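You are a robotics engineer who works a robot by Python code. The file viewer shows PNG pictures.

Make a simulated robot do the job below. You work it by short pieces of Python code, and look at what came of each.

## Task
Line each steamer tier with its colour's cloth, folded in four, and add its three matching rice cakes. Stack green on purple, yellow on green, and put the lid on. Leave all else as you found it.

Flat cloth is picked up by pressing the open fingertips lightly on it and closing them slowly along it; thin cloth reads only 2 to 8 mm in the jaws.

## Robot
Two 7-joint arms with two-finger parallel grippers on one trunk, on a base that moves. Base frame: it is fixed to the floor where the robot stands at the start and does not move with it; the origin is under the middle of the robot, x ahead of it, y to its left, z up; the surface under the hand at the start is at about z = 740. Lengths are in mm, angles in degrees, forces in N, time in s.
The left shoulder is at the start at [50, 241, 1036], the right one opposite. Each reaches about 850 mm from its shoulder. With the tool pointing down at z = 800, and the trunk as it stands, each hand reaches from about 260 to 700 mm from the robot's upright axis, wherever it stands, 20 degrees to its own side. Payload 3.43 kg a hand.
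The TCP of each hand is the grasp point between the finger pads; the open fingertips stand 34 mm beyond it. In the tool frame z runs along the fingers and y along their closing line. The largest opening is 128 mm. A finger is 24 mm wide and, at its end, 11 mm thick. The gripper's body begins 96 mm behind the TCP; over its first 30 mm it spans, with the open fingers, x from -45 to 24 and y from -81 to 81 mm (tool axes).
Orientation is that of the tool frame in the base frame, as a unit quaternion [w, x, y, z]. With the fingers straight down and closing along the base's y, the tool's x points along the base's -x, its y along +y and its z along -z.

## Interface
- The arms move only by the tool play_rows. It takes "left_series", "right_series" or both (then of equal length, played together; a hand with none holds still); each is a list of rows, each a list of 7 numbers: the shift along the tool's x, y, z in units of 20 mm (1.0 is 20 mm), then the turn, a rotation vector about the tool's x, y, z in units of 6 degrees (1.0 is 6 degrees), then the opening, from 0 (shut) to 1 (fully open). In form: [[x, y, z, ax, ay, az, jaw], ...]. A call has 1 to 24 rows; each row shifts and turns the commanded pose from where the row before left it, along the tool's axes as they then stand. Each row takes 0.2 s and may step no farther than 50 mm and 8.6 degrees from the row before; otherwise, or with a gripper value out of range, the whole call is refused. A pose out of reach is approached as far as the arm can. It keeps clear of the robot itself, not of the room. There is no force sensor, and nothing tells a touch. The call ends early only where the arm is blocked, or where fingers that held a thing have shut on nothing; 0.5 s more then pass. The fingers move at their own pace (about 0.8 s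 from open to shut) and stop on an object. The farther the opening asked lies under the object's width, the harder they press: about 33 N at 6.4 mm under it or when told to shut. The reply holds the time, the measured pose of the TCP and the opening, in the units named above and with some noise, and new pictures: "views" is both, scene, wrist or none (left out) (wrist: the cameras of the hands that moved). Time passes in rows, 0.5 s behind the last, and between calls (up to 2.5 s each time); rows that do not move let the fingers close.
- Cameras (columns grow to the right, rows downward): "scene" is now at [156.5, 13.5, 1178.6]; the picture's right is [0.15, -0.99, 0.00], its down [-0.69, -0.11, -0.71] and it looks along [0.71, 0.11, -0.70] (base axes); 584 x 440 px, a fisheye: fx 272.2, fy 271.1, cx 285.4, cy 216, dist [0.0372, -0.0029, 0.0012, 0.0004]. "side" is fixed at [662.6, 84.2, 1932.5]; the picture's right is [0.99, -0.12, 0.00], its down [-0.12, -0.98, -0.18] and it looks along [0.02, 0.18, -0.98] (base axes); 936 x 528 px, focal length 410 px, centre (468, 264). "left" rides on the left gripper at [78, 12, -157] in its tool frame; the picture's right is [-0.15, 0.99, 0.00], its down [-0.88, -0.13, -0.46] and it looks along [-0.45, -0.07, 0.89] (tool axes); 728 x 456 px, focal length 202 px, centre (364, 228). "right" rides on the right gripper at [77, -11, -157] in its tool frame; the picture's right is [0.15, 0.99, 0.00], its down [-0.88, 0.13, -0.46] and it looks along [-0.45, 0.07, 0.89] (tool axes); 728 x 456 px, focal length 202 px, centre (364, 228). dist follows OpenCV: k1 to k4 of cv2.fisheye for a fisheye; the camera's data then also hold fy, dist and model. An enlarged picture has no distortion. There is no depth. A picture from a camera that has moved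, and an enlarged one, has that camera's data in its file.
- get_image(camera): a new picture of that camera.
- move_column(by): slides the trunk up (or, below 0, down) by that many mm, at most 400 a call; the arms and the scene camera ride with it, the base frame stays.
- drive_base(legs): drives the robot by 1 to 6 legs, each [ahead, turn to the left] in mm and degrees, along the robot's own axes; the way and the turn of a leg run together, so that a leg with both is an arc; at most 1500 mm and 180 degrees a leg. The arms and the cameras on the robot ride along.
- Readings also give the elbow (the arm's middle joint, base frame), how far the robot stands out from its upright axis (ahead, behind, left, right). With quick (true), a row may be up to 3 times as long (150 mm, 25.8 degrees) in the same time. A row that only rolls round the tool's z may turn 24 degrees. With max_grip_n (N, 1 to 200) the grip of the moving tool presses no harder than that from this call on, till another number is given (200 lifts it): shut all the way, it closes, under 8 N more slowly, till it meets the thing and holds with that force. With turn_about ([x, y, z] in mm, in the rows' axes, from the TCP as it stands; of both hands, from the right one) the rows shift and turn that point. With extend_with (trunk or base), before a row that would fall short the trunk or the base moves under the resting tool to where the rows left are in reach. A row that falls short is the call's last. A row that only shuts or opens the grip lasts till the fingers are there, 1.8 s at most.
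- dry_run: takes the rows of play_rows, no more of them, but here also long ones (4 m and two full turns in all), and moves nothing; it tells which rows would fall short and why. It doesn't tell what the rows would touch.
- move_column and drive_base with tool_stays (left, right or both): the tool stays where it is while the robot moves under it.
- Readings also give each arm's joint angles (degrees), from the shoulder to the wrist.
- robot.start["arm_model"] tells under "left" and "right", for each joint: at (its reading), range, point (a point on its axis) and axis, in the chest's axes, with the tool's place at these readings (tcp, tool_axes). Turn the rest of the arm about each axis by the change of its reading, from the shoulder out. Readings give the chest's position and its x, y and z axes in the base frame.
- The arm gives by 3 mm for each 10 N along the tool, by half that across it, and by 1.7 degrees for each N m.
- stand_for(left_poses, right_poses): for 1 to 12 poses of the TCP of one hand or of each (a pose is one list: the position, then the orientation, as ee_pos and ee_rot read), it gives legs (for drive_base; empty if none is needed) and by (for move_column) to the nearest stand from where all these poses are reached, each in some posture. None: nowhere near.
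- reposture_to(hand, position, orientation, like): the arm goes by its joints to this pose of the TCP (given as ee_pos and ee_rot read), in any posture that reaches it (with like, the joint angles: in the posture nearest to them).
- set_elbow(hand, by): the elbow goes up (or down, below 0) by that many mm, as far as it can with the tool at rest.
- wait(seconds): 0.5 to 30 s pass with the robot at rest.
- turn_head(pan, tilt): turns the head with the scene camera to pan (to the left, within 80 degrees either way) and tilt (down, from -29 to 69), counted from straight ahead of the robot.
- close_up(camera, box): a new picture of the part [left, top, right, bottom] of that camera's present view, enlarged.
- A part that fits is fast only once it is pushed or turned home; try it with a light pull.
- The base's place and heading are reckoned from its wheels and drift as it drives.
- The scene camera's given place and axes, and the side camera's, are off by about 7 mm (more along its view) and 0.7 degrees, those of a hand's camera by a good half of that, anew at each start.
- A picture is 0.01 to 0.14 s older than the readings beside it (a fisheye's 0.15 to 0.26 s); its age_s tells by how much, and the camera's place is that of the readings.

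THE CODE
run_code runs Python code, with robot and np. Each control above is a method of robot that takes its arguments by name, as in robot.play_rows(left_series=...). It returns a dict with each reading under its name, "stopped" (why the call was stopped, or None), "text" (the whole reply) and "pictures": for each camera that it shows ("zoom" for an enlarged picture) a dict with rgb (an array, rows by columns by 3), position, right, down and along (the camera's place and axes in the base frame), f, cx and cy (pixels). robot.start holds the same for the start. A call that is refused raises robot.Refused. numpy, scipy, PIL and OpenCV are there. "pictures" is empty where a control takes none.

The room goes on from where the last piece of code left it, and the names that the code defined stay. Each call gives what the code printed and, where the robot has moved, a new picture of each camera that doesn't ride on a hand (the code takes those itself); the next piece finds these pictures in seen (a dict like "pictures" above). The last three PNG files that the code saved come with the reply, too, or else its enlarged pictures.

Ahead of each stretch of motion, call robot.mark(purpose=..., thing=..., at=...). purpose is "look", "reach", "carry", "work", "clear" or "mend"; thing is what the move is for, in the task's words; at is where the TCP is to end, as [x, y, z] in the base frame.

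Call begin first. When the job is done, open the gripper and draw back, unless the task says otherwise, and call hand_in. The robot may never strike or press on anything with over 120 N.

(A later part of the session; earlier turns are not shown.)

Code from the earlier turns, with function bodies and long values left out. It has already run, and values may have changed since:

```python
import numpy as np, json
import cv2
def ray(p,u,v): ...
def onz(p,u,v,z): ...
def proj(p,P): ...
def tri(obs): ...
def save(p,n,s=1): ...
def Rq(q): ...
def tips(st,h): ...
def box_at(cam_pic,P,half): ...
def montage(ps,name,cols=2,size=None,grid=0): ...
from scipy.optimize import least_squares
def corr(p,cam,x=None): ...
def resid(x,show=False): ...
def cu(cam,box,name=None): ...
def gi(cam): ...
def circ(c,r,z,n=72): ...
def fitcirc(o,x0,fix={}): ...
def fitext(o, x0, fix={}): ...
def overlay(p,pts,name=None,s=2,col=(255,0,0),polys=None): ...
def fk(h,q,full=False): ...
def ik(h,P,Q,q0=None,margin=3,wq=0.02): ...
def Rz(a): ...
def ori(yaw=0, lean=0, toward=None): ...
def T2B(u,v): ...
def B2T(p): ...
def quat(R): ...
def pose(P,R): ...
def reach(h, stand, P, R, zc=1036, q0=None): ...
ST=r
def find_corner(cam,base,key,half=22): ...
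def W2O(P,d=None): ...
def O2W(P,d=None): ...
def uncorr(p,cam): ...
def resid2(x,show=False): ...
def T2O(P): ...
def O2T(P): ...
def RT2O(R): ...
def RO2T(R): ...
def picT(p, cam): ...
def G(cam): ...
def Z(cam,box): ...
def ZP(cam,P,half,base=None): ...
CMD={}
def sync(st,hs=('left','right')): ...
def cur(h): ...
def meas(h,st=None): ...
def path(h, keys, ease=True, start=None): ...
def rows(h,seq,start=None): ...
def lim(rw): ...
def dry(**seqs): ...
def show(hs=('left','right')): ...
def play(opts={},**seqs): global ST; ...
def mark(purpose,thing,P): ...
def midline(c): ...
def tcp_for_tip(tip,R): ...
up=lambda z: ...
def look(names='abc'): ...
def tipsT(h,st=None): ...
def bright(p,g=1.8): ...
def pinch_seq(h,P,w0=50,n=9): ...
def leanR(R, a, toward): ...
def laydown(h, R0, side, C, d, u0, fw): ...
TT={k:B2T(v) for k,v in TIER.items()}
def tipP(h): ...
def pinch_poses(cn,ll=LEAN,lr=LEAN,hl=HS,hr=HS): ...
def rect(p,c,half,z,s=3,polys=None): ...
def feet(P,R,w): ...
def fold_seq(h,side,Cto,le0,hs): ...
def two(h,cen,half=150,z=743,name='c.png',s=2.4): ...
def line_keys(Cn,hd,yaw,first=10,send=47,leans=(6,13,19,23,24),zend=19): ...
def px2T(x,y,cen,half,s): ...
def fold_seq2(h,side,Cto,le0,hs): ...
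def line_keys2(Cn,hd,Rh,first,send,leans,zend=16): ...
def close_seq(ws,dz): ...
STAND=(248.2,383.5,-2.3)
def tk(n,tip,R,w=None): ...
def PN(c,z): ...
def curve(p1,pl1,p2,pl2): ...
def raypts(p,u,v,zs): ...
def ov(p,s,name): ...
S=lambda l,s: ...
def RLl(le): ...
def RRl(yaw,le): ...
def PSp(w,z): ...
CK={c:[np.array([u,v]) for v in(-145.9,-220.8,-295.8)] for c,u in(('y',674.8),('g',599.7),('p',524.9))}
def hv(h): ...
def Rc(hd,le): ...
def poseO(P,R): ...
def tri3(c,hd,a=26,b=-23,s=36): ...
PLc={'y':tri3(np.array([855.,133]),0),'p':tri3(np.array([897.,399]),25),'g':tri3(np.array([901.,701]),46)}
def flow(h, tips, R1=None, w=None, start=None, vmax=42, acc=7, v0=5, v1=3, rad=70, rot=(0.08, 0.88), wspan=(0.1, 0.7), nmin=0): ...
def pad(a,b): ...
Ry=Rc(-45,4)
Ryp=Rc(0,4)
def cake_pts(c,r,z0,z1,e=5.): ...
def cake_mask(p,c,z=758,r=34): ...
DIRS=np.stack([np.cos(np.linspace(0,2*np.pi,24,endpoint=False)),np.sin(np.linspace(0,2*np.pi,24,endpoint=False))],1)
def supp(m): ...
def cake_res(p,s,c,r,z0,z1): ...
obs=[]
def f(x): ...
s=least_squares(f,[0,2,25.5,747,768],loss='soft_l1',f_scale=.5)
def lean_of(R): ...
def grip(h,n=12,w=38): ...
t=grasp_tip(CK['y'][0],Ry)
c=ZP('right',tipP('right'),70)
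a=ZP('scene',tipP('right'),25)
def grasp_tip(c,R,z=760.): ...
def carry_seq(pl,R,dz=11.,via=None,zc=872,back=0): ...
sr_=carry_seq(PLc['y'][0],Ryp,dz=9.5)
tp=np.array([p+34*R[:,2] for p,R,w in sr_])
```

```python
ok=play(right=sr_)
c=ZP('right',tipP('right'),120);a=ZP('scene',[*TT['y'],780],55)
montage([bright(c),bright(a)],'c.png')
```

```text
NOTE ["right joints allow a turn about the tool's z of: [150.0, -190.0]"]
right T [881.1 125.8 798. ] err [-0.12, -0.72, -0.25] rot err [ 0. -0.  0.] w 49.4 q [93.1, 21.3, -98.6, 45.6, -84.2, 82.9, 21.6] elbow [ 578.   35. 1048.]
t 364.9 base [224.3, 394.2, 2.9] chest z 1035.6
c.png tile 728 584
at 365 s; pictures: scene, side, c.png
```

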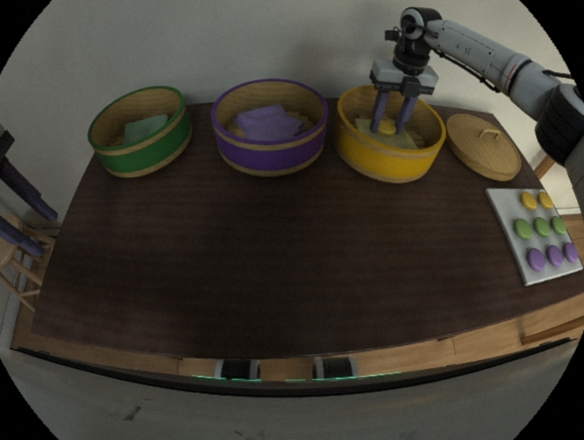

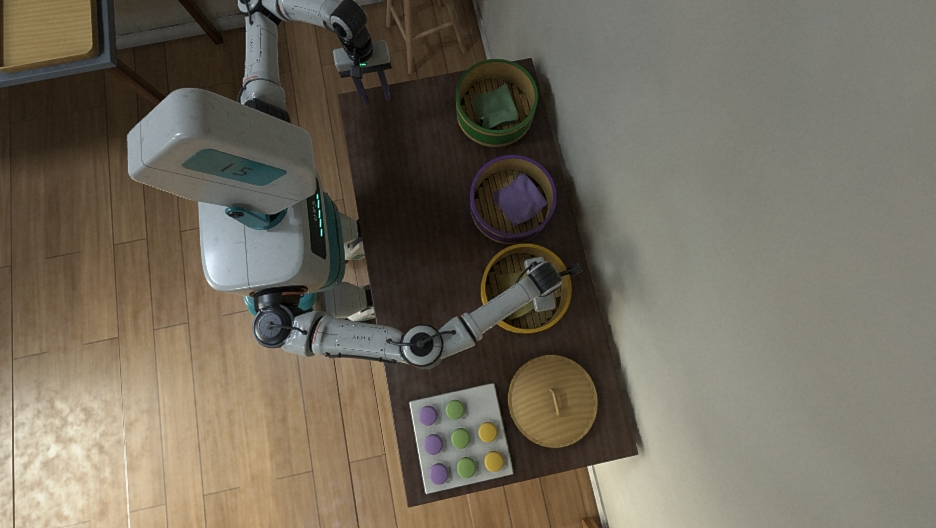

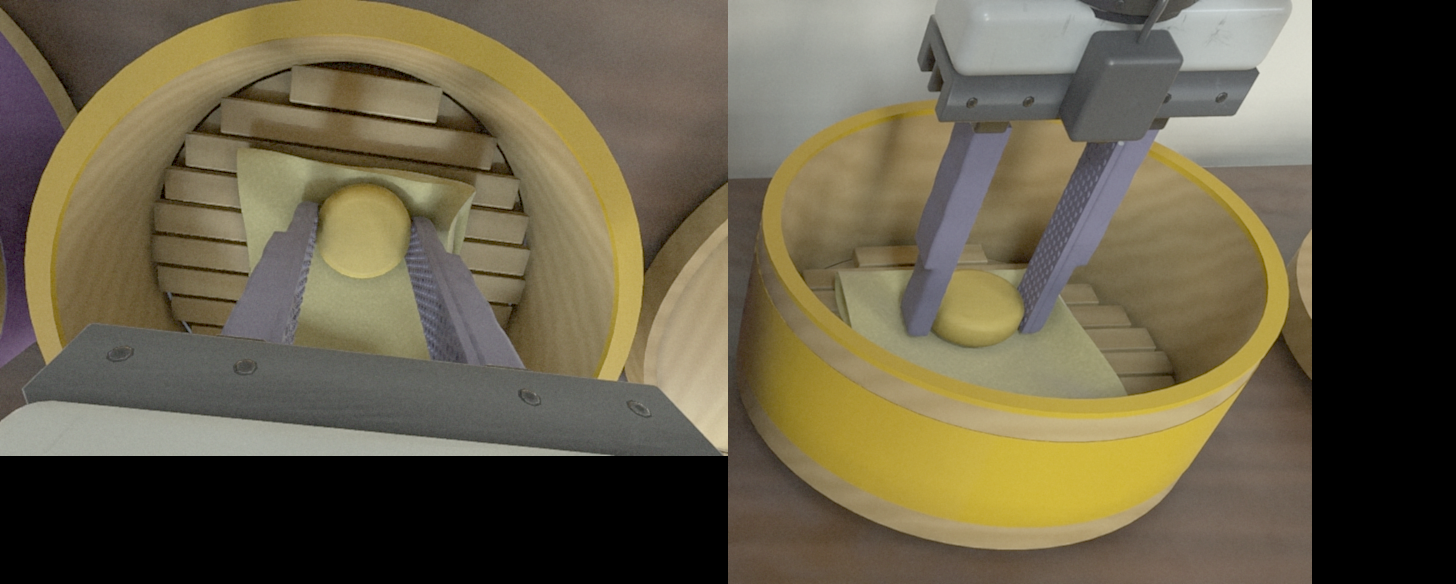

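```python
NAME=dict(y='yellow rice cake',g='green rice cake',p='purple rice cake')
def fetch_seq(c,R,back=0,via=None,zc=872):
    P,R0,_=cur('right');t0=P+34*R0[:,2];t1=grasp_tip(c,R)
    bk=-R0[:,2]*[1,1,0]/max(np.linalg.norm(R0[:2,2]),1e-9)*back;ak=-R[:,2]*[1,1,0]*30
    rel=[(P,R0,60)]
    return rel,flow('right',[t0+up(zc-t0[2])+bk,*(via or []),t1+up(95)+ak,t1],R,64,start=rel[-1],rad=60,v1=2.5,rot=(.2,.85),wspan=(.3,.6))
def one(k,i,Rg,pl,Rp,kin,back_out=0,back_in=0,dz=10.5,via_out=None,via_in=None):
    rel,s=fetch_seq(CK[k][i],Rg,back_out,via_out)
    mark('clear',NAME[kin],cur('right')[0]);assert play(right=rel)
    mark('reach',NAME[k],s[-1][0]);assert play(right=s)
    e=meas('right')[0]-cur('right')[0];assert np.linalg.norm(e)<3,e
    w=grip('right');assert 46<w<53,w
    s=carry_seq(pl,Rp,dz,via_in,back=back_in)
    mark('carry',NAME[k],s[-1][0]);assert play(right=s)
def lookT(k):
    c=ZP('right',[*TT[k],765],125);a=ZP('scene',[*TT[k],780],55);t=ZP('side',[600,-220,760],48)
    montage([bright(c),bright(a),bright(t)],'c.png')
one('y',1,Ry,PLc['y'][1],Ryp,'y');lookT('y')
```

```text
NOTE ["right joints allow a turn about the tool's z of: [150.0, -190.0]"]
right T [881.1 125.7 798. ] err [-0.13, -0.82, -0.25] rot err [ 0.  -0.1  0. ] w 60.5 q [93.1, 21.3, -98.6, 45.6, -84.2, 82.9, 21.6] elbow [ 578.   35. 1048.]
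t 365.5 base [224.3, 394.2, 2.9] chest z 1035.6
NOTE ["right joints allow a turn about the tool's z of: [130.0, -210.0]"]
right T [ 672.1 -216.9  788.9] err [0.34, -0.26, 0.15] rot err [ 0.   0.1 -0.2] w 63.4 q [101.7, 76.5, -107.1, 74.5, -88.4, 82.2, 40.4] elbow [ 365. -160. 1048.]
t 369.8 base [224.3, 394.2, 2.9] chest z 1035.2
NOTE ["right joints allow a turn about the tool's z of: [130.0, -210.0]"]
right T [ 672.  -217.1  788.6] err [0.23, -0.45, -0.15] rot err [ 0.   0.1 -0.2] w 49.6 q [101.7, 76.5, -107.1, 74.5, -88.4, 82.2, 40.4] elbow [ 365. -160. 1048.]
t 371.3 base [224.3, 394.2, 2.9] chest z 1035.2
NOTE ["right joints allow a turn about the tool's z of: [130.0, -200.0]"]
right T [832.7 162.2 799.9] err [0.41, -0.33, 0.65] rot err [0.2 0.2 0. ] w 49.6 q [95.1, 28.0, -99.5, 67.2, -85.2, 82.0, 36.3] elbow [ 563.    1. 1058.]
t 375.6 base [224.3, 394.2, 2.9] chest z 1035.8
c.png tile 936 584
at 376 s; pictures: scene, side, c.png
```

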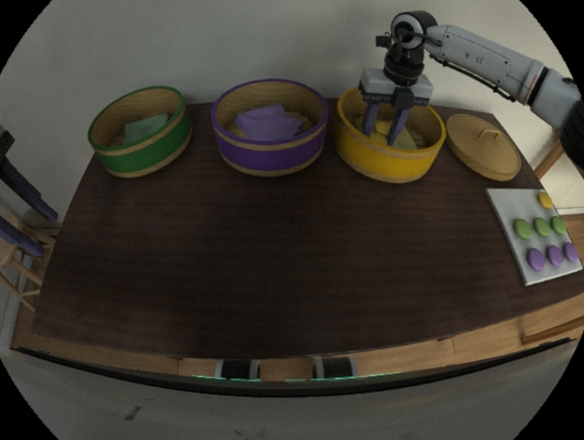

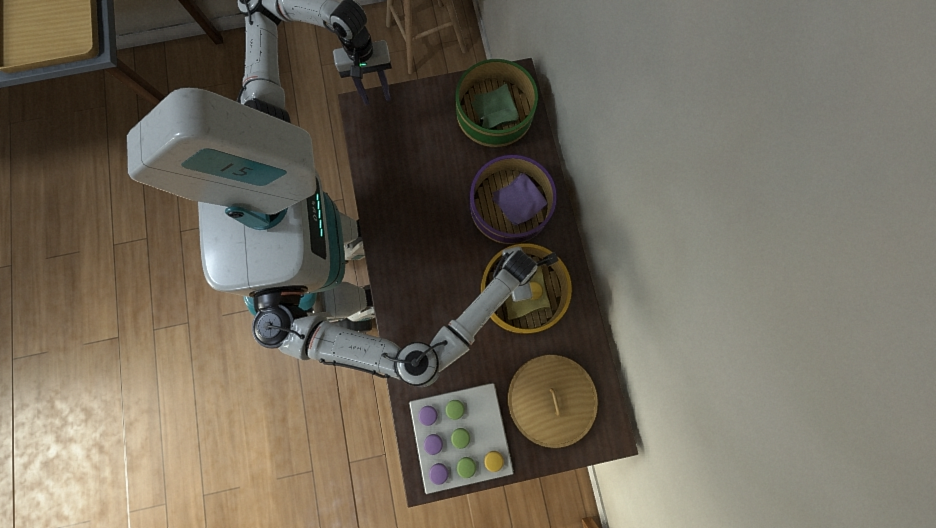

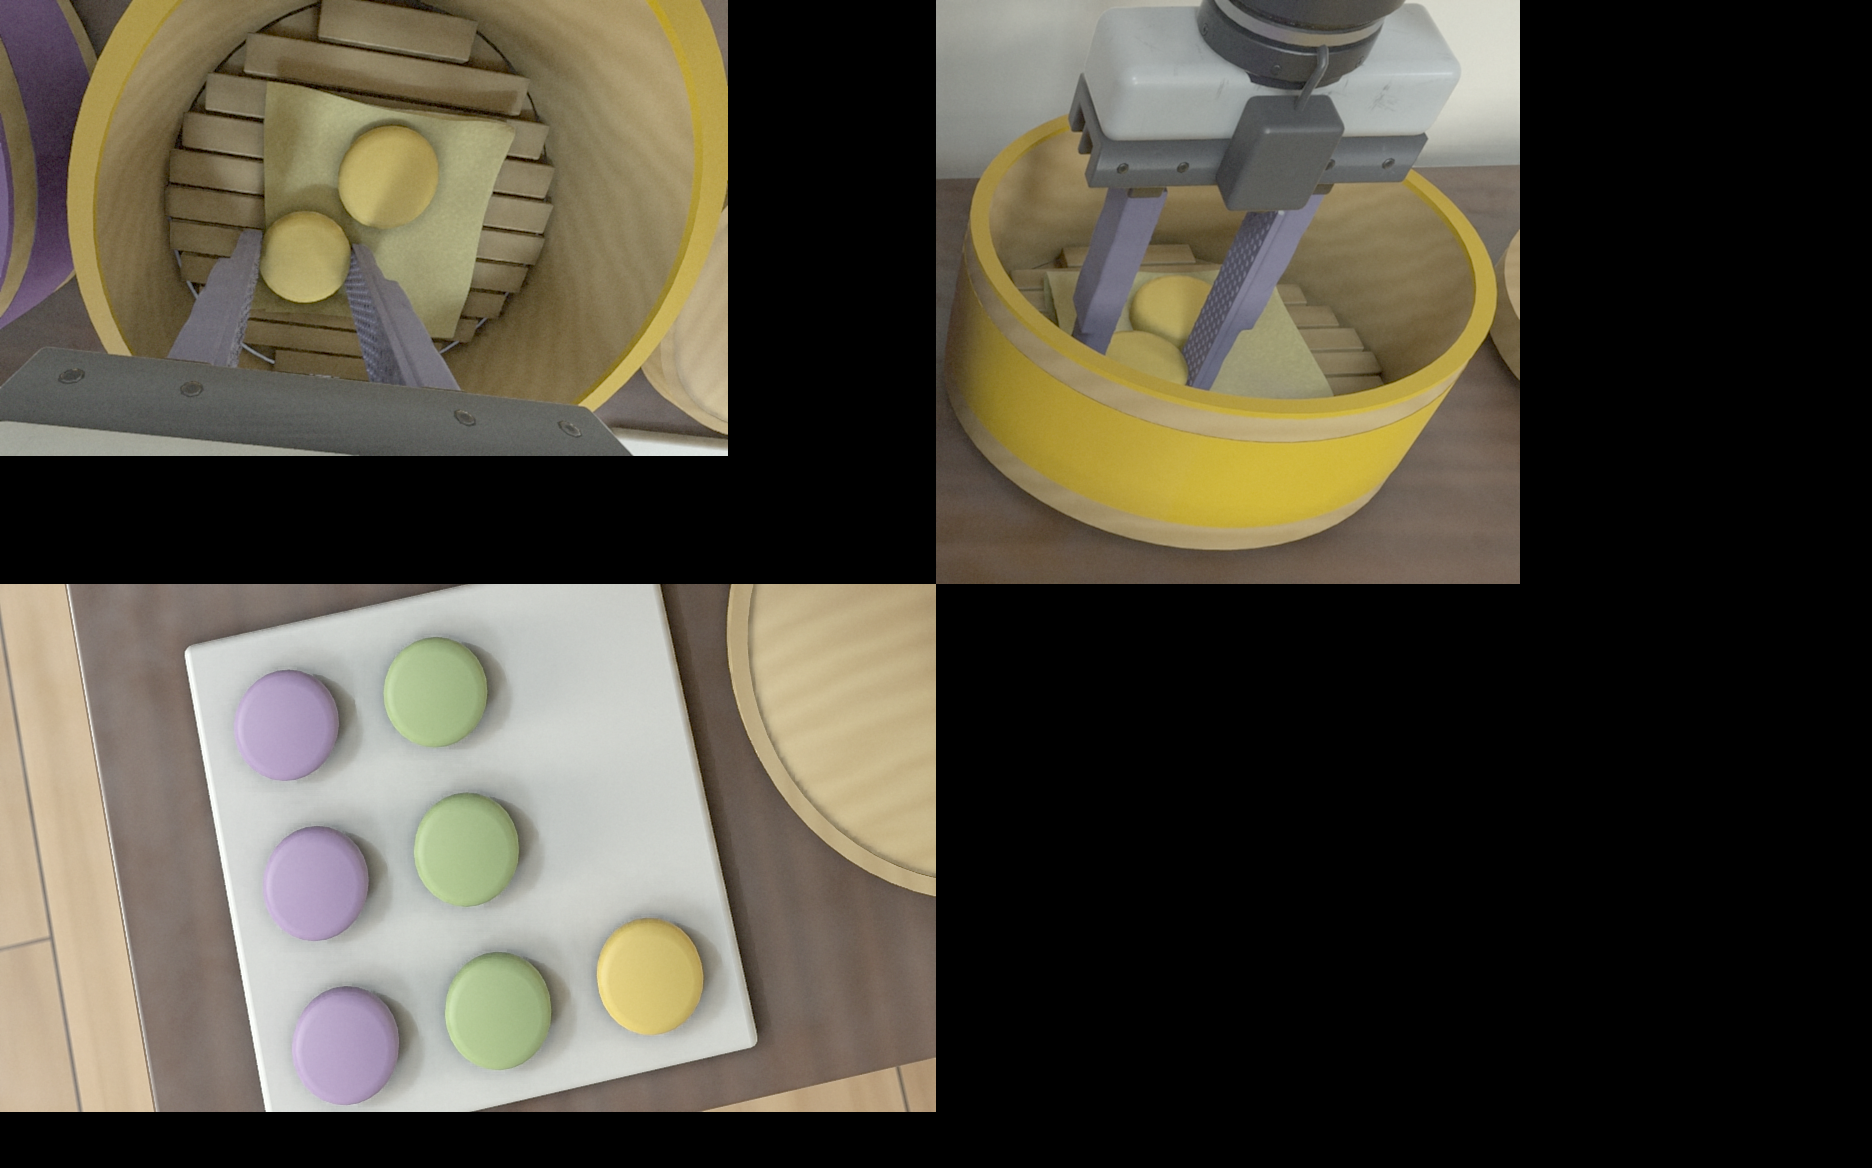

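```python
one('y',2,Ry,PLc['y'][2],Ryp,'y');lookT('y')
hdp=24
PLc['p']=tri3(np.array([897.5,395.]),hdp,27,-23,35)
for p,le in zip(PLc['p'],(22,14,14)):
    R=Rc(hdp,le);t=grasp_tip(p,R)+up(10.5)
    print(p,reach('right',STAND,tcp_for_tip(t,R),R,q0=ST['right_joint angles']),reach('right',STAND,tcp_for_tip([*(t[:2]-hv(hdp)*20),860],R),R,q0=ST['right_joint angles']))
```

```text
NOTE ["right joints allow a turn about the tool's z of: [130.0, -200.0]"]
right T [832.7 162.1 799.8] err [0.4, -0.43, 0.55] rot err [0.3 0.2 0. ] w 59.5 q [95.1, 28.0, -99.5, 67.1, -85.2, 82.0, 36.3] elbow [ 563.    1. 1058.]
t 376.1 base [224.3, 394.2, 2.9] chest z 1035.8
NOTE ["right joints allow a turn about the tool's z of: [150.0, -190.0]"]
right T [ 672.2 -291.7  788.7] err [0.41, 0.02, -0.05] rot err [ 0.1  0.2 -0. ] w 62.6 q [98.4, 71.6, -106.1, 53.0, -84.6, 81.7, 23.7] elbow [ 390. -152. 1047.]
t 380.7 base [224.3, 394.2, 2.9] chest z 1036.0
NOTE ["right joints allow a turn about the tool's z of: [150.0, -190.0]"]
right T [ 672.1 -291.8  788.8] err [0.29, -0.17, 0.05] rot err [ 0.1  0.2 -0. ] w 49.8 q [98.3, 71.6, -106.0, 53.0, -84.6, 81.7, 23.6] elbow [ 390. -152. 1047.]
t 382.4 base [224.3, 394.2, 2.9] chest z 1036.0
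NOTE ["right joints allow a turn about the tool's z of: [140.0, -200.0]"]
right T [832.7  89.9 801. ] err [0.39, -0.63, 1.75] rot err [ 0. -0.  0.] w 49.8 q [95.9, 35.4, -100.7, 66.6, -84.5, 81.7, 28.2] elbow [ 543.  -33. 1059.]
t 386.6 base [224.3, 394.2, 2.9] chest z 1035.5
c.png tile 936 584
[922.2 406. ] (array([ 92.,  -6., -99.,  39., -89.,  65.,  20.]), np.float64(0.0), 588) (array([101.,  -1., -97.,  48., -85.,  72.,  24.]), np.float64(0.0), 573)
[862.3 417.6] (array([  94.,   -5., -100.,   48.,  -87.,   72.,   27.]), np.float64(0.0), 574) (array([105.,  -1., -99.,  55., -79.,  79.,  29.]), np.float64(0.0), 560)
[890.7 353.7] (array([  94.,    1., -100.,   47.,  -85.,   72.,   19.]), np.float64(0.0), 576) (array([104.,   5., -99.,  54., -79.,  79.,  22.]), np.float64(0.0), 562)
at 387 s; pictures: scene, side, c.png
```

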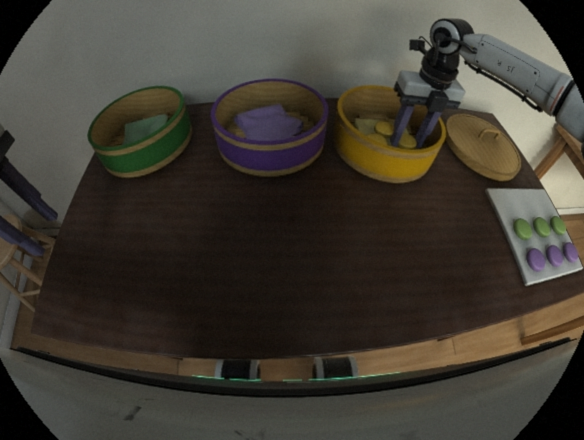

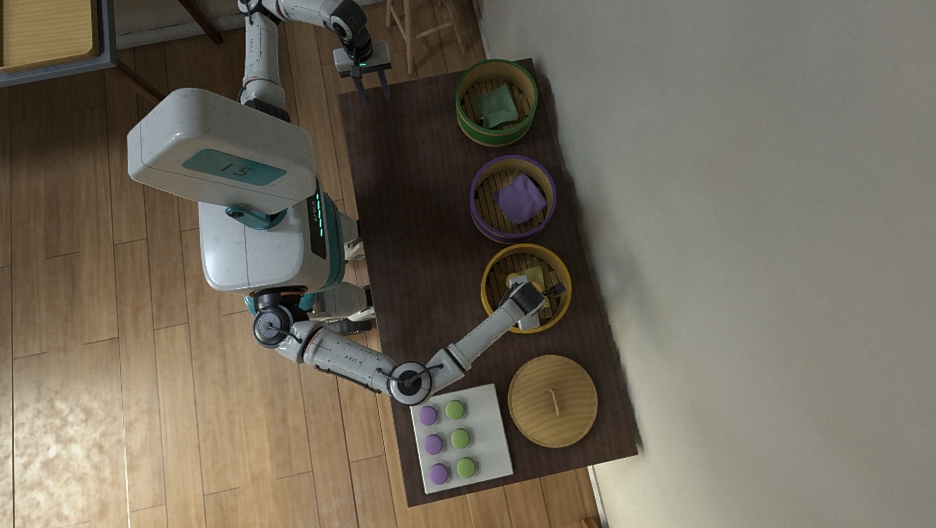

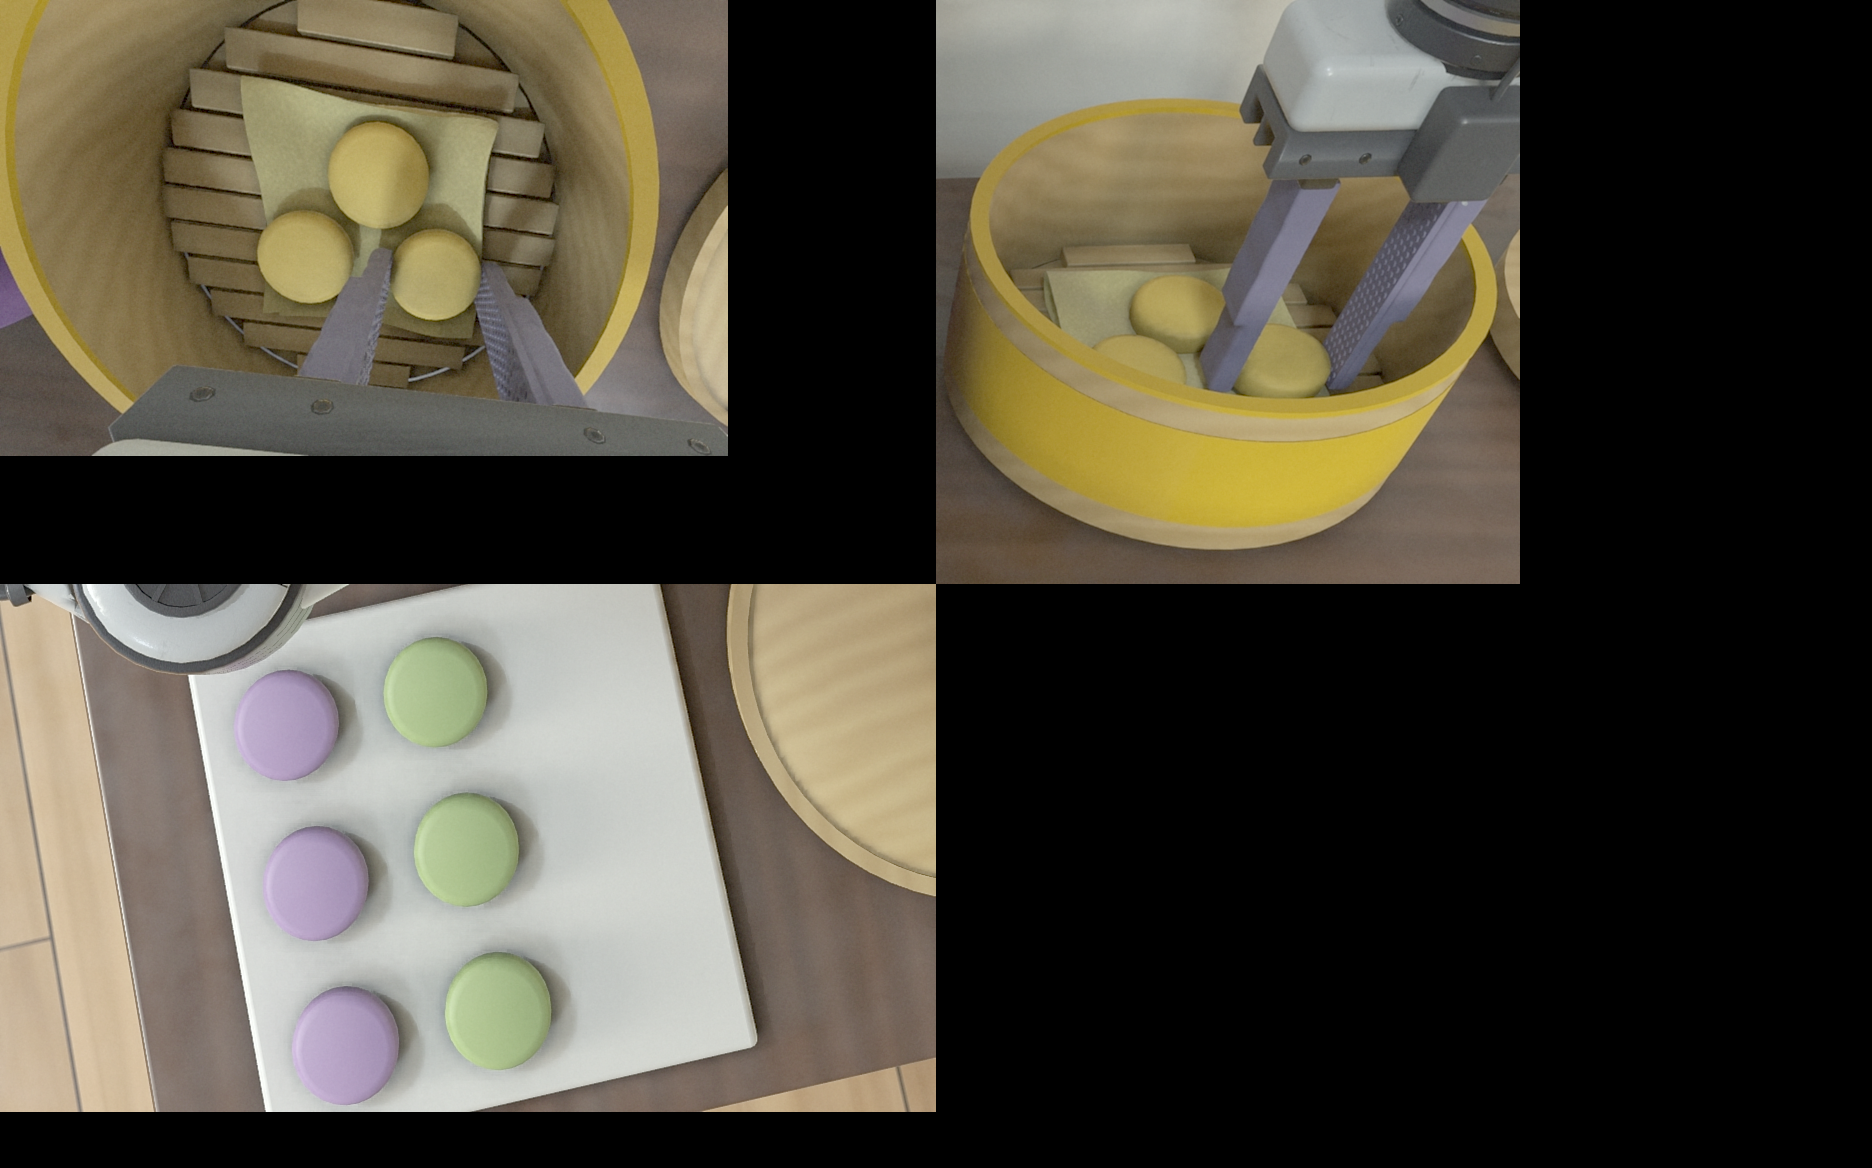

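```python
def grasp_tip(c,R):
    le=np.radians(lean_of(R));zt=753.4+12*np.sin(le);fw=R[:2,2]/max(np.linalg.norm(R[:2,2]),1e-9)
    return np.array([*(c+fw*14*np.sin(le)),zt])
def dry_trip(k,i,Rg,pl,Rp,back_out=0,back_in=0,dz=11,via_out=None,via_in=None,zc=872):
    global CMD
    rel,s=fetch_seq(CK[k][i],Rg,back_out,via_out)
    sv=CMD['right'];CMD['right']=[T2O(s[-1][0]),RT2O(s[-1][1]),38]
    try: s2=carry_seq(pl,Rp,dz,via_in,back=back_in)
    finally: CMD['right']=sv
    full=s+s2;idx=sorted(set(list(np.linspace(0,len(s)-1,11).round().astype(int))+list(len(s)+np.linspace(1,len(s2)-1,13).round().astype(int))))
    r=robot.dry_run(right_series=rows('right',[full[j] for j in idx])[0]);print(len(s),len(s2),r['text'])
    return s,s2
def clearance(seq):
    # lowest height of the fingertips and the cake over any tier's wall
    out=[]
    for p,R,w in seq:
        t=p+34*R[:,2]
        for k in TT:
            d=np.linalg.norm(t[:2]-TT[k])
            if 111-50<d<121+50: out.append((round(t[2]-8-832.5),k,round(d)))
    return sorted(out)[:4]
s,s2=dry_trip('p',2,Rc(-45,23),PLc['p'][0],Rc(hdp,23),back_in=30)
print(clearance(s),clearance(s2))
```

```text
21 28 every row is in reach
[(12, 'y', 73), (23, 'y', 104), (27, 'y', 144)] [(30, 'p', 76), (31, 'p', 117), (31, 'y', 151), (32, 'p', 158)]
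at 387 s; pictures: scene, side
```

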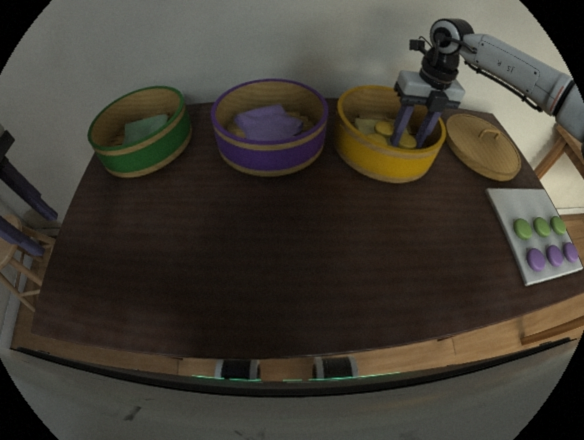

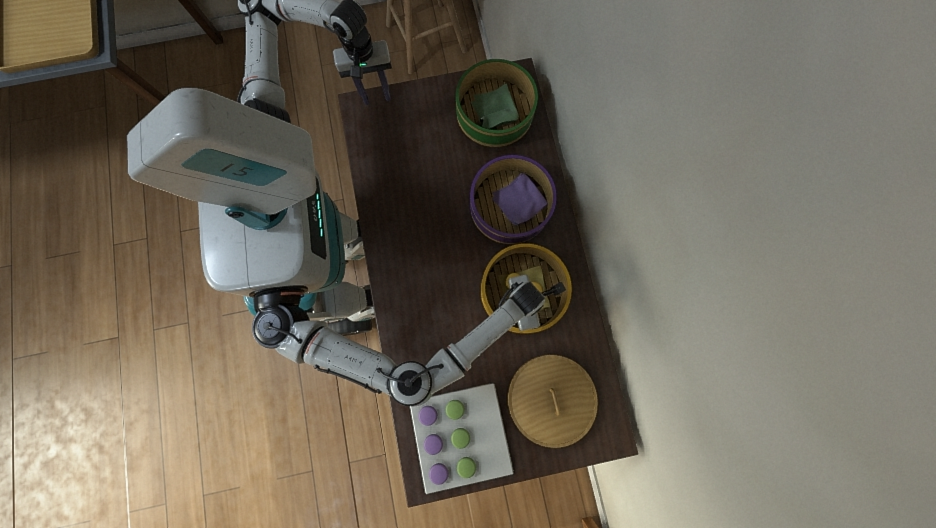

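```python
one('p',2,Rc(-45,23),PLc['p'][0],Rc(hdp,23),'y',back_in=30,dz=11.5);lookT('p')
```

```text
NOTE ["right joints allow a turn about the tool's z of: [140.0, -200.0]"]
right T [832.7  89.8 800.9] err [0.38, -0.73, 1.65] rot err [ 0. -0.  0.] w 59.7 q [95.9, 35.4, -100.7, 66.6, -84.5, 81.7, 28.2] elbow [ 543.  -33. 1059.]
t 387.3 base [224.3, 394.2, 2.9] chest z 1035.5
NOTE ["right joints allow a turn about the tool's z of: [160.0, -210.0]"]
right T [ 518.4 -288.   790.2] err [0.8, -0.59, 0.81] rot err [ 0.1 -0.1 -0.1] w 62.7 q [113.8, 116.8, -108.4, 105.6, -111.8, 76.4, 33.6] elbow [ 166. -139.  980.]
t 391.9 base [224.3, 394.2, 2.9] chest z 1035.6
NOTE ["right joints allow a turn about the tool's z of: [160.0, -210.0]"]
right T [ 518.2 -288.   790.1] err [0.59, -0.67, 0.71] rot err [ 0.1 -0.1 -0.1] w 49.6 q [113.8, 116.8, -108.4, 105.6, -111.8, 76.4, 33.6] elbow [ 165. -139.  980.]
t 393.7 base [224.3, 394.2, 2.9] chest z 1035.6
NOTE ["right joints allow a turn about the tool's z of: [140.0, -190.0]"]
NOTE ["right joints allow a turn about the tool's z of: [150.0, -190.0]"]
right T [915.6 402.5 803. ] err [0.58, -0.31, 2.11] rot err [0.1 0.1 0.2] w 49.6 q [90.8, -5.9, -96.8, 38.5, -91.5, 64.5, 19.5] elbow [ 595.  180. 1037.]
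t 400.1 base [224.3, 394.2, 2.9] chest z 1035.1
c.png tile 936 584
at 400 s; pictures: scene, side, c.png
```

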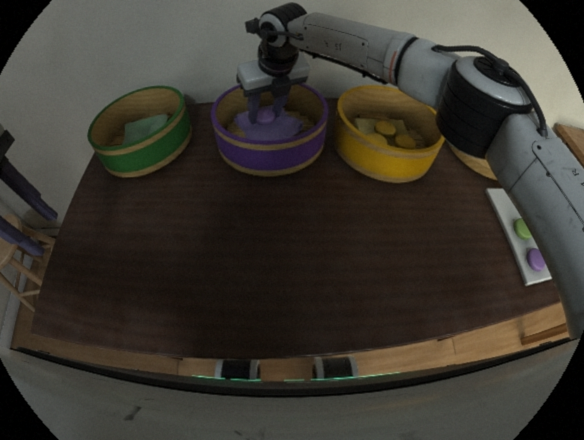

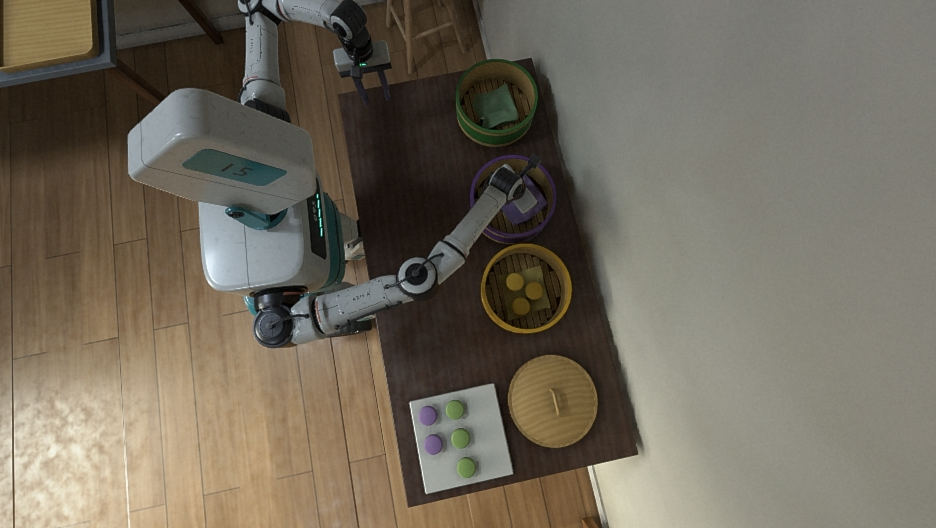

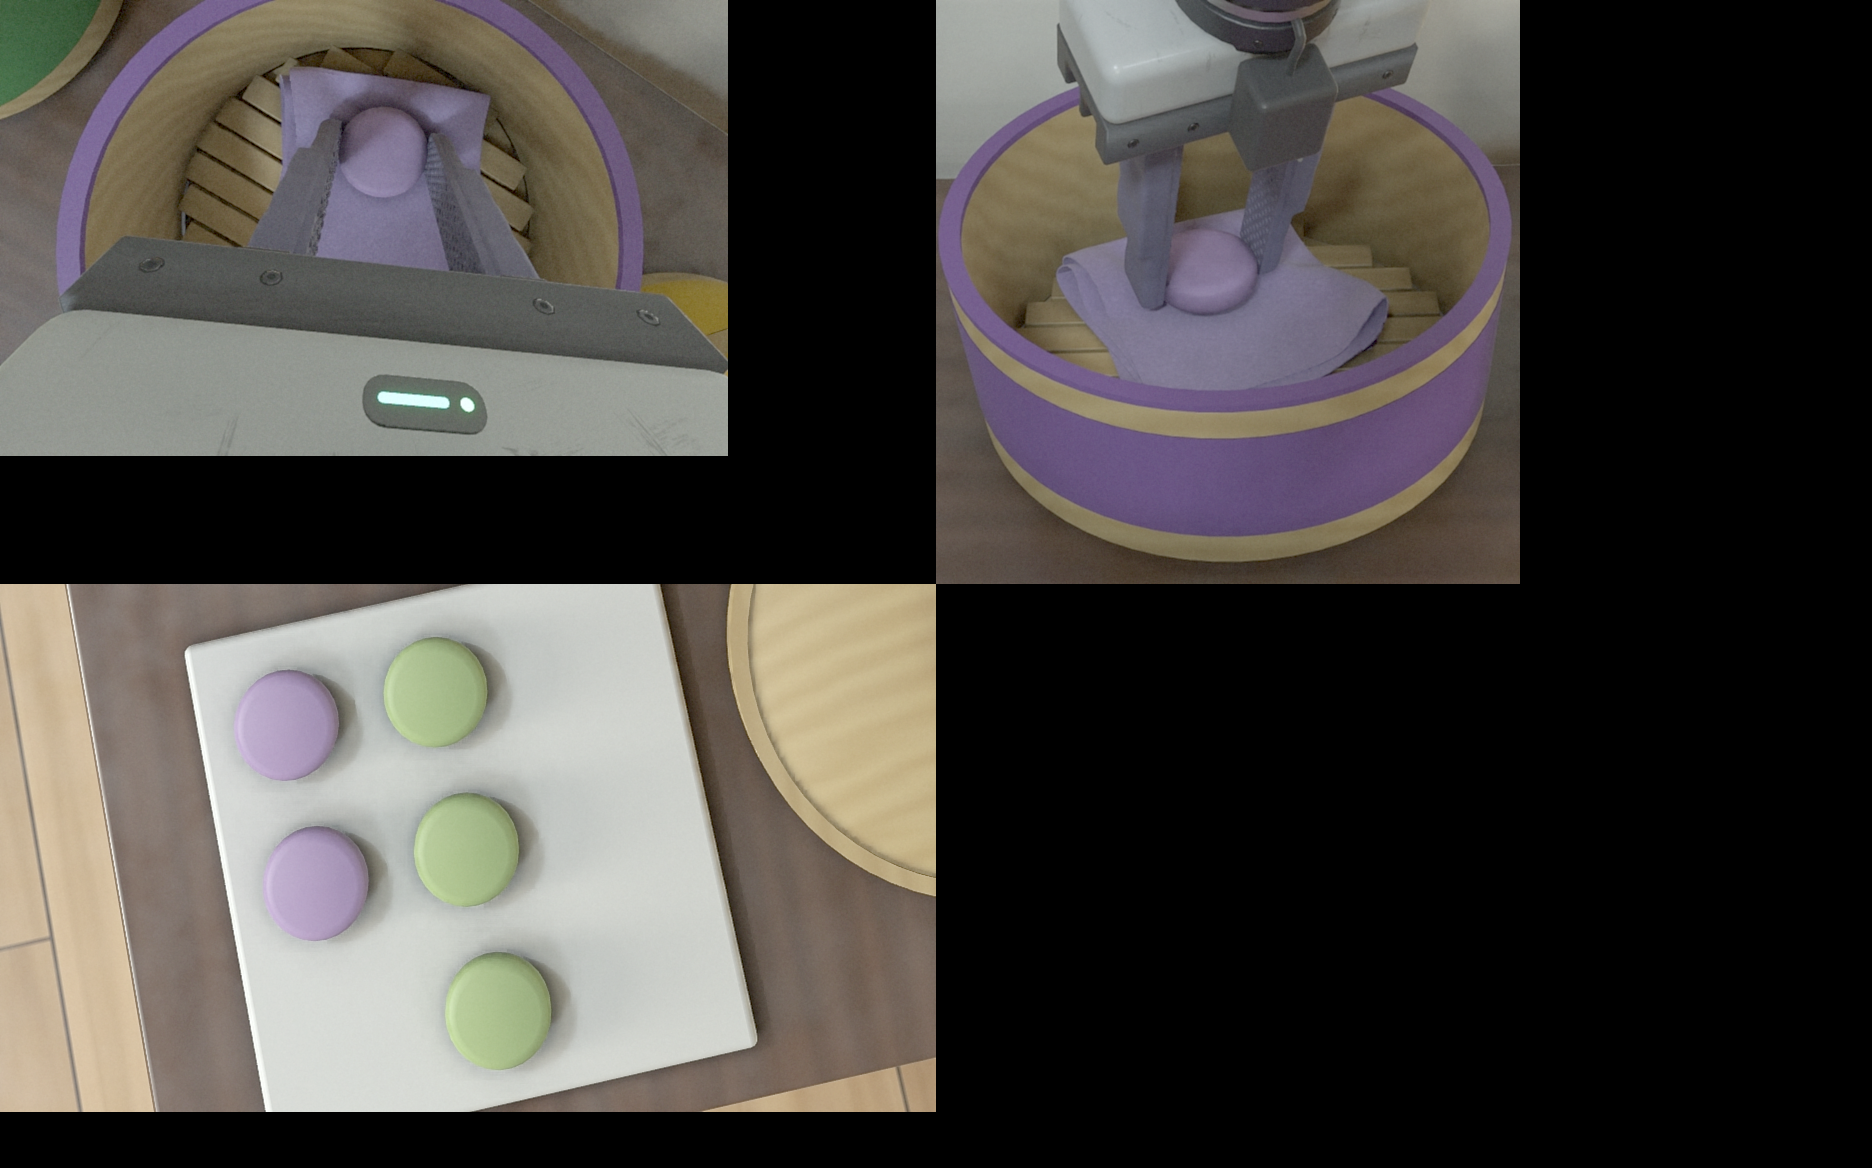

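```python
import functools
flow0=flow
def flow(h,tips,R1=None,w=None,**k):
    k.setdefault('vmax',46.5);k.setdefault('acc',9);return flow0(h,tips,R1,w,**k)
s,s2=dry_trip('p',1,Rc(-45,13),PLc['p'][1],Rc(hdp,13),back_out=25,back_in=10,dz=12.5);print(clearance(s),clearance(s2))
one('p',1,Rc(-45,13),PLc['p'][1],Rc(hdp,13),'p',back_out=25,back_in=10,dz=12.5);lookT('p')
```

```text
24 24 every row is in reach
[(21, 'y', 148), (22, 'y', 117), (24, 'y', 100), (25, 'y', 103)] [(27, 'p', 66), (31, 'p', 109), (32, 'p', 154), (32, 'y', 129)]
NOTE ["right joints allow a turn about the tool's z of: [150.0, -190.0]"]
right T [915.5 402.5 802.6] err [0.48, -0.3, 1.71] rot err [0.1 0.1 0.2] w 59.5 q [90.8, -5.9, -96.8, 38.5, -91.5, 64.5, 19.5] elbow [ 595.  180. 1037.]
t 400.9 base [224.3, 394.2, 2.9] chest z 1035.1
NOTE ["right joints allow a turn about the tool's z of: [130.0, -210.0]"]
right T [ 520.4 -215.2  790.1] err [0.52, -0.53, 0.87] rot err [ 0.2  0.1 -0. ] w 62.6 q [113.5, 112.2, -108.5, 111.8, -105.5, 87.0, 42.9] elbow [ 186. -149.  989.]
t 406.2 base [224.3, 394.2, 2.9] chest z 1034.7
NOTE ["right joints allow a turn about the tool's z of: [130.0, -210.0]"]
right T [ 520.5 -215.3  790.3] err [0.62, -0.54, 1.07] rot err [ 0.2  0.1 -0. ] w 49.8 q [113.5, 112.2, -108.5, 111.8, -105.5, 87.0, 43.0] elbow [ 186. -149.  989.]
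t 407.9 base [224.3, 394.2, 2.9] chest z 1034.8
NOTE ["right joints allow a turn about the tool's z of: [150.0, -190.0]"]
right T [858.2 415.4 803.6] err [0.11, -0.4, 1.87] rot err [ 0.1 -0.   0. ] w 49.8 q [93.0, -6.9, -97.8, 43.9, -87.4, 74.7, 24.7] elbow [ 594.  185. 1049.]
t 413.1 base [224.3, 394.2, 2.9] chest z 1035.6
c.png tile 936 584
at 413 s; pictures: scene, side, c.png
```

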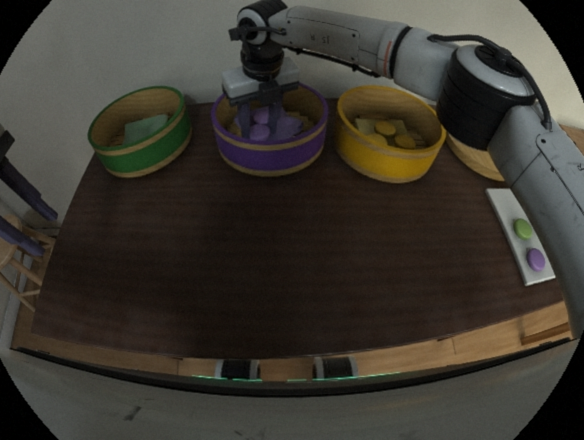

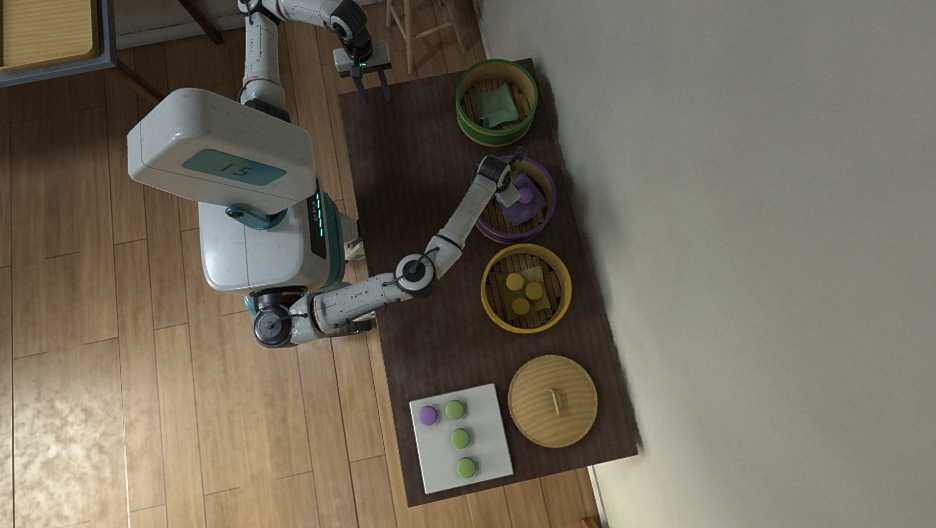

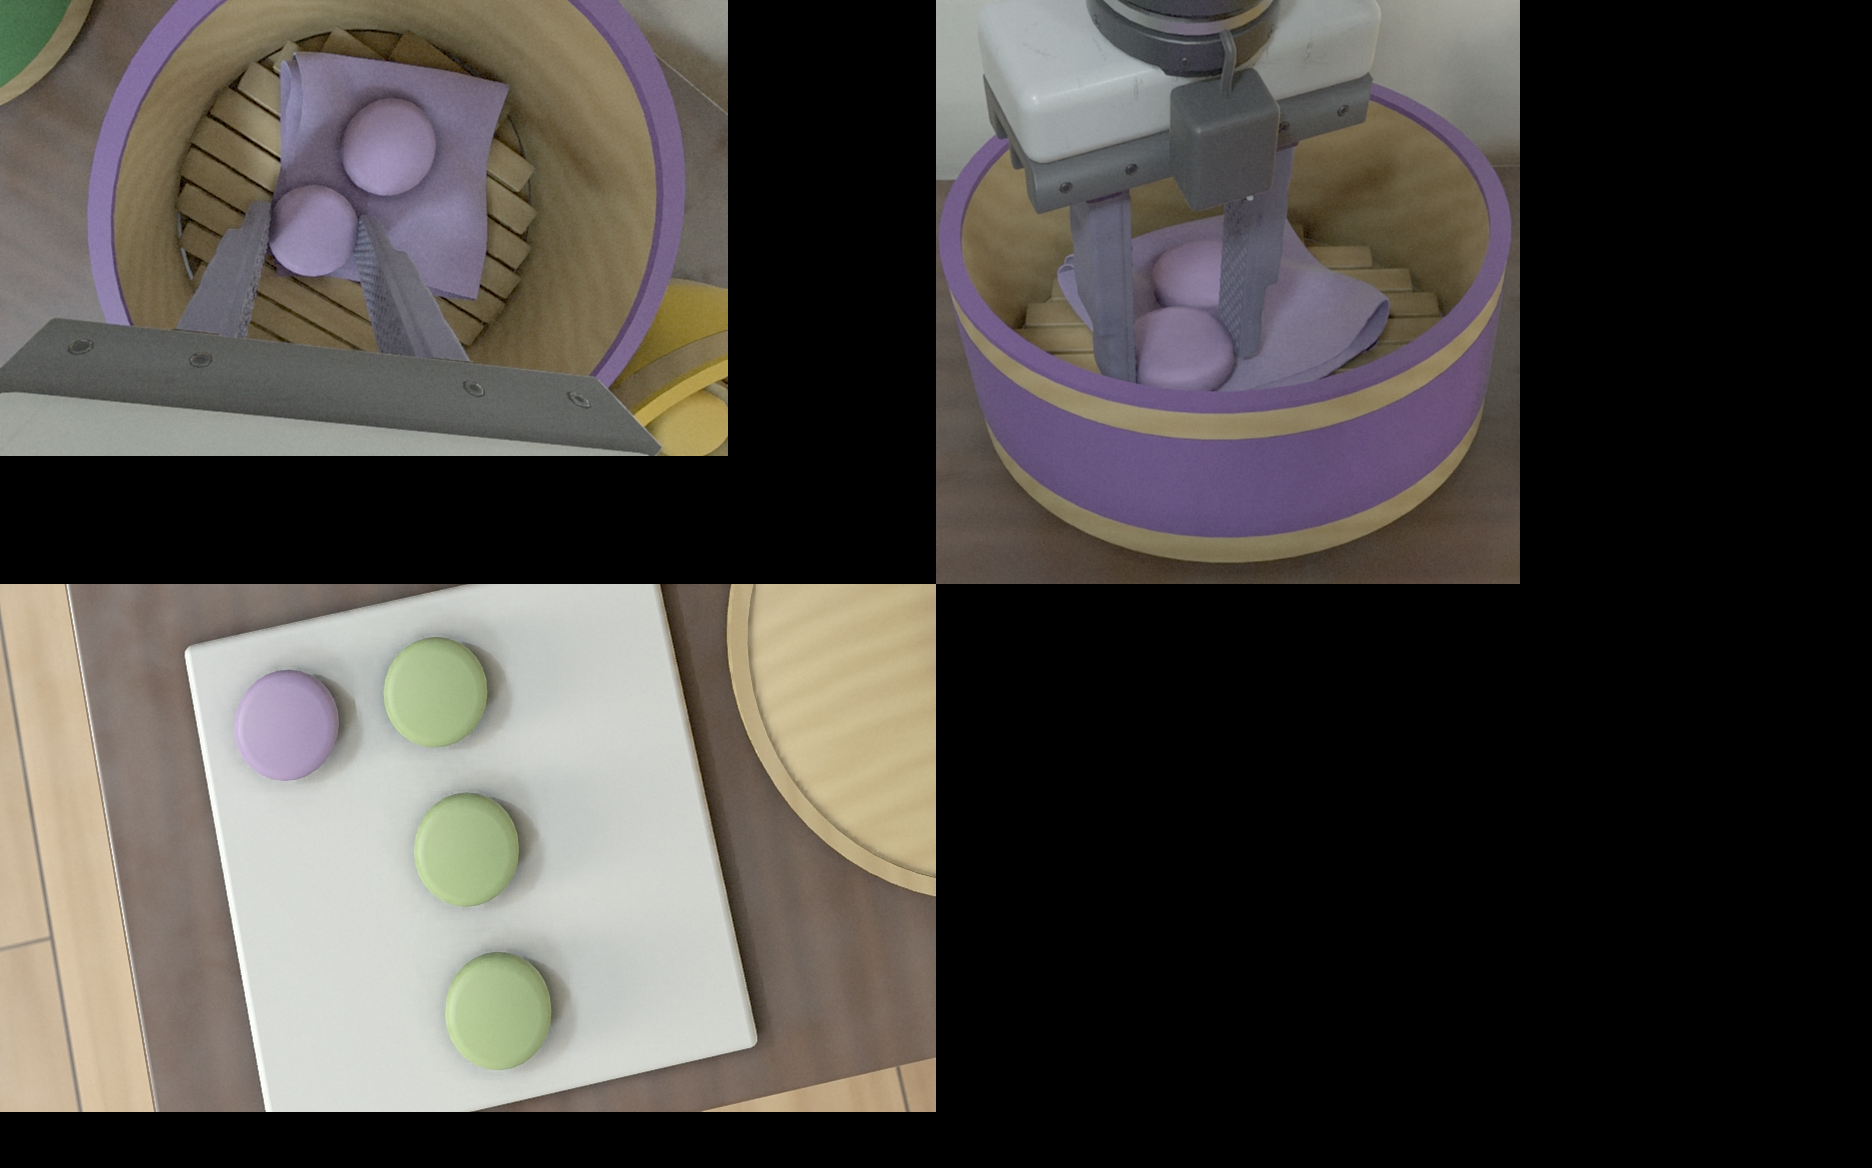

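```python
s,s2=dry_trip('p',0,Rc(-45,13),PLc['p'][2],Rc(hdp,13),back_out=10,back_in=10,dz=13);print(clearance(s),clearance(s2))
one('p',0,Rc(-45,13),PLc['p'][2],Rc(hdp,13),'p',back_out=10,back_in=10,dz=13);lookT('p')
```

```text
23 22 every row is in reach
[(22, 'y', 156), (23, 'y', 146), (25, 'p', 73), (25, 'y', 149)] [(16, 'p', 67), (27, 'p', 101), (27, 'y', 164), (31, 'p', 144)]
NOTE ["right joints allow a turn about the tool's z of: [150.0, -190.0]"]
right T [858.3 415.5 803.6] err [0.11, -0.3, 1.87] rot err [ 0.1 -0.   0. ] w 59.7 q [93.0, -6.9, -97.8, 43.9, -87.4, 74.7, 24.7] elbow [ 594.  185. 1049.]
t 413.8 base [224.3, 394.2, 2.9] chest z 1035.6
NOTE ["right joints allow a turn about the tool's z of: [120.0, -230.0]"]
right T [ 520.7 -140.2  789.6] err [0.79, -0.34, 0.37] rot err [0.2 0.1 0.2] w 62.7 q [112.9, 111.7, -110.2, 125.7, -106.8, 88.8, 57.2] elbow [ 188. -150.  992.]
t 418.8 base [224.3, 394.2, 2.9] chest z 1035.9
NOTE ["right joints allow a turn about the tool's z of: [120.0, -230.0]"]
right T [ 520.7 -140.2  789.6] err [0.79, -0.34, 0.37] rot err [0.2 0.1 0.2] w 49.3 q [112.9, 111.7, -110.2, 125.7, -106.8, 88.8, 57.2] elbow [ 188. -150.  992.]
t 420.9 base [224.3, 394.2, 2.9] chest z 1035.9
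NOTE ["right joints allow a turn about the tool's z of: [150.0, -180.0]"]
right T [887.2 351.9 804. ] err [0.55, 0.04, 1.77] rot err [ 0.1 -0.  -0.1] w 49.3 q [93.1, -0.7, -98.8, 42.5, -85.1, 73.8, 17.1] elbow [ 597.  151. 1050.]
t 425.8 base [224.3, 394.2, 2.9] chest z 1036.1
c.png tile 936 584
at 426 s; pictures: scene, side, c.png
```

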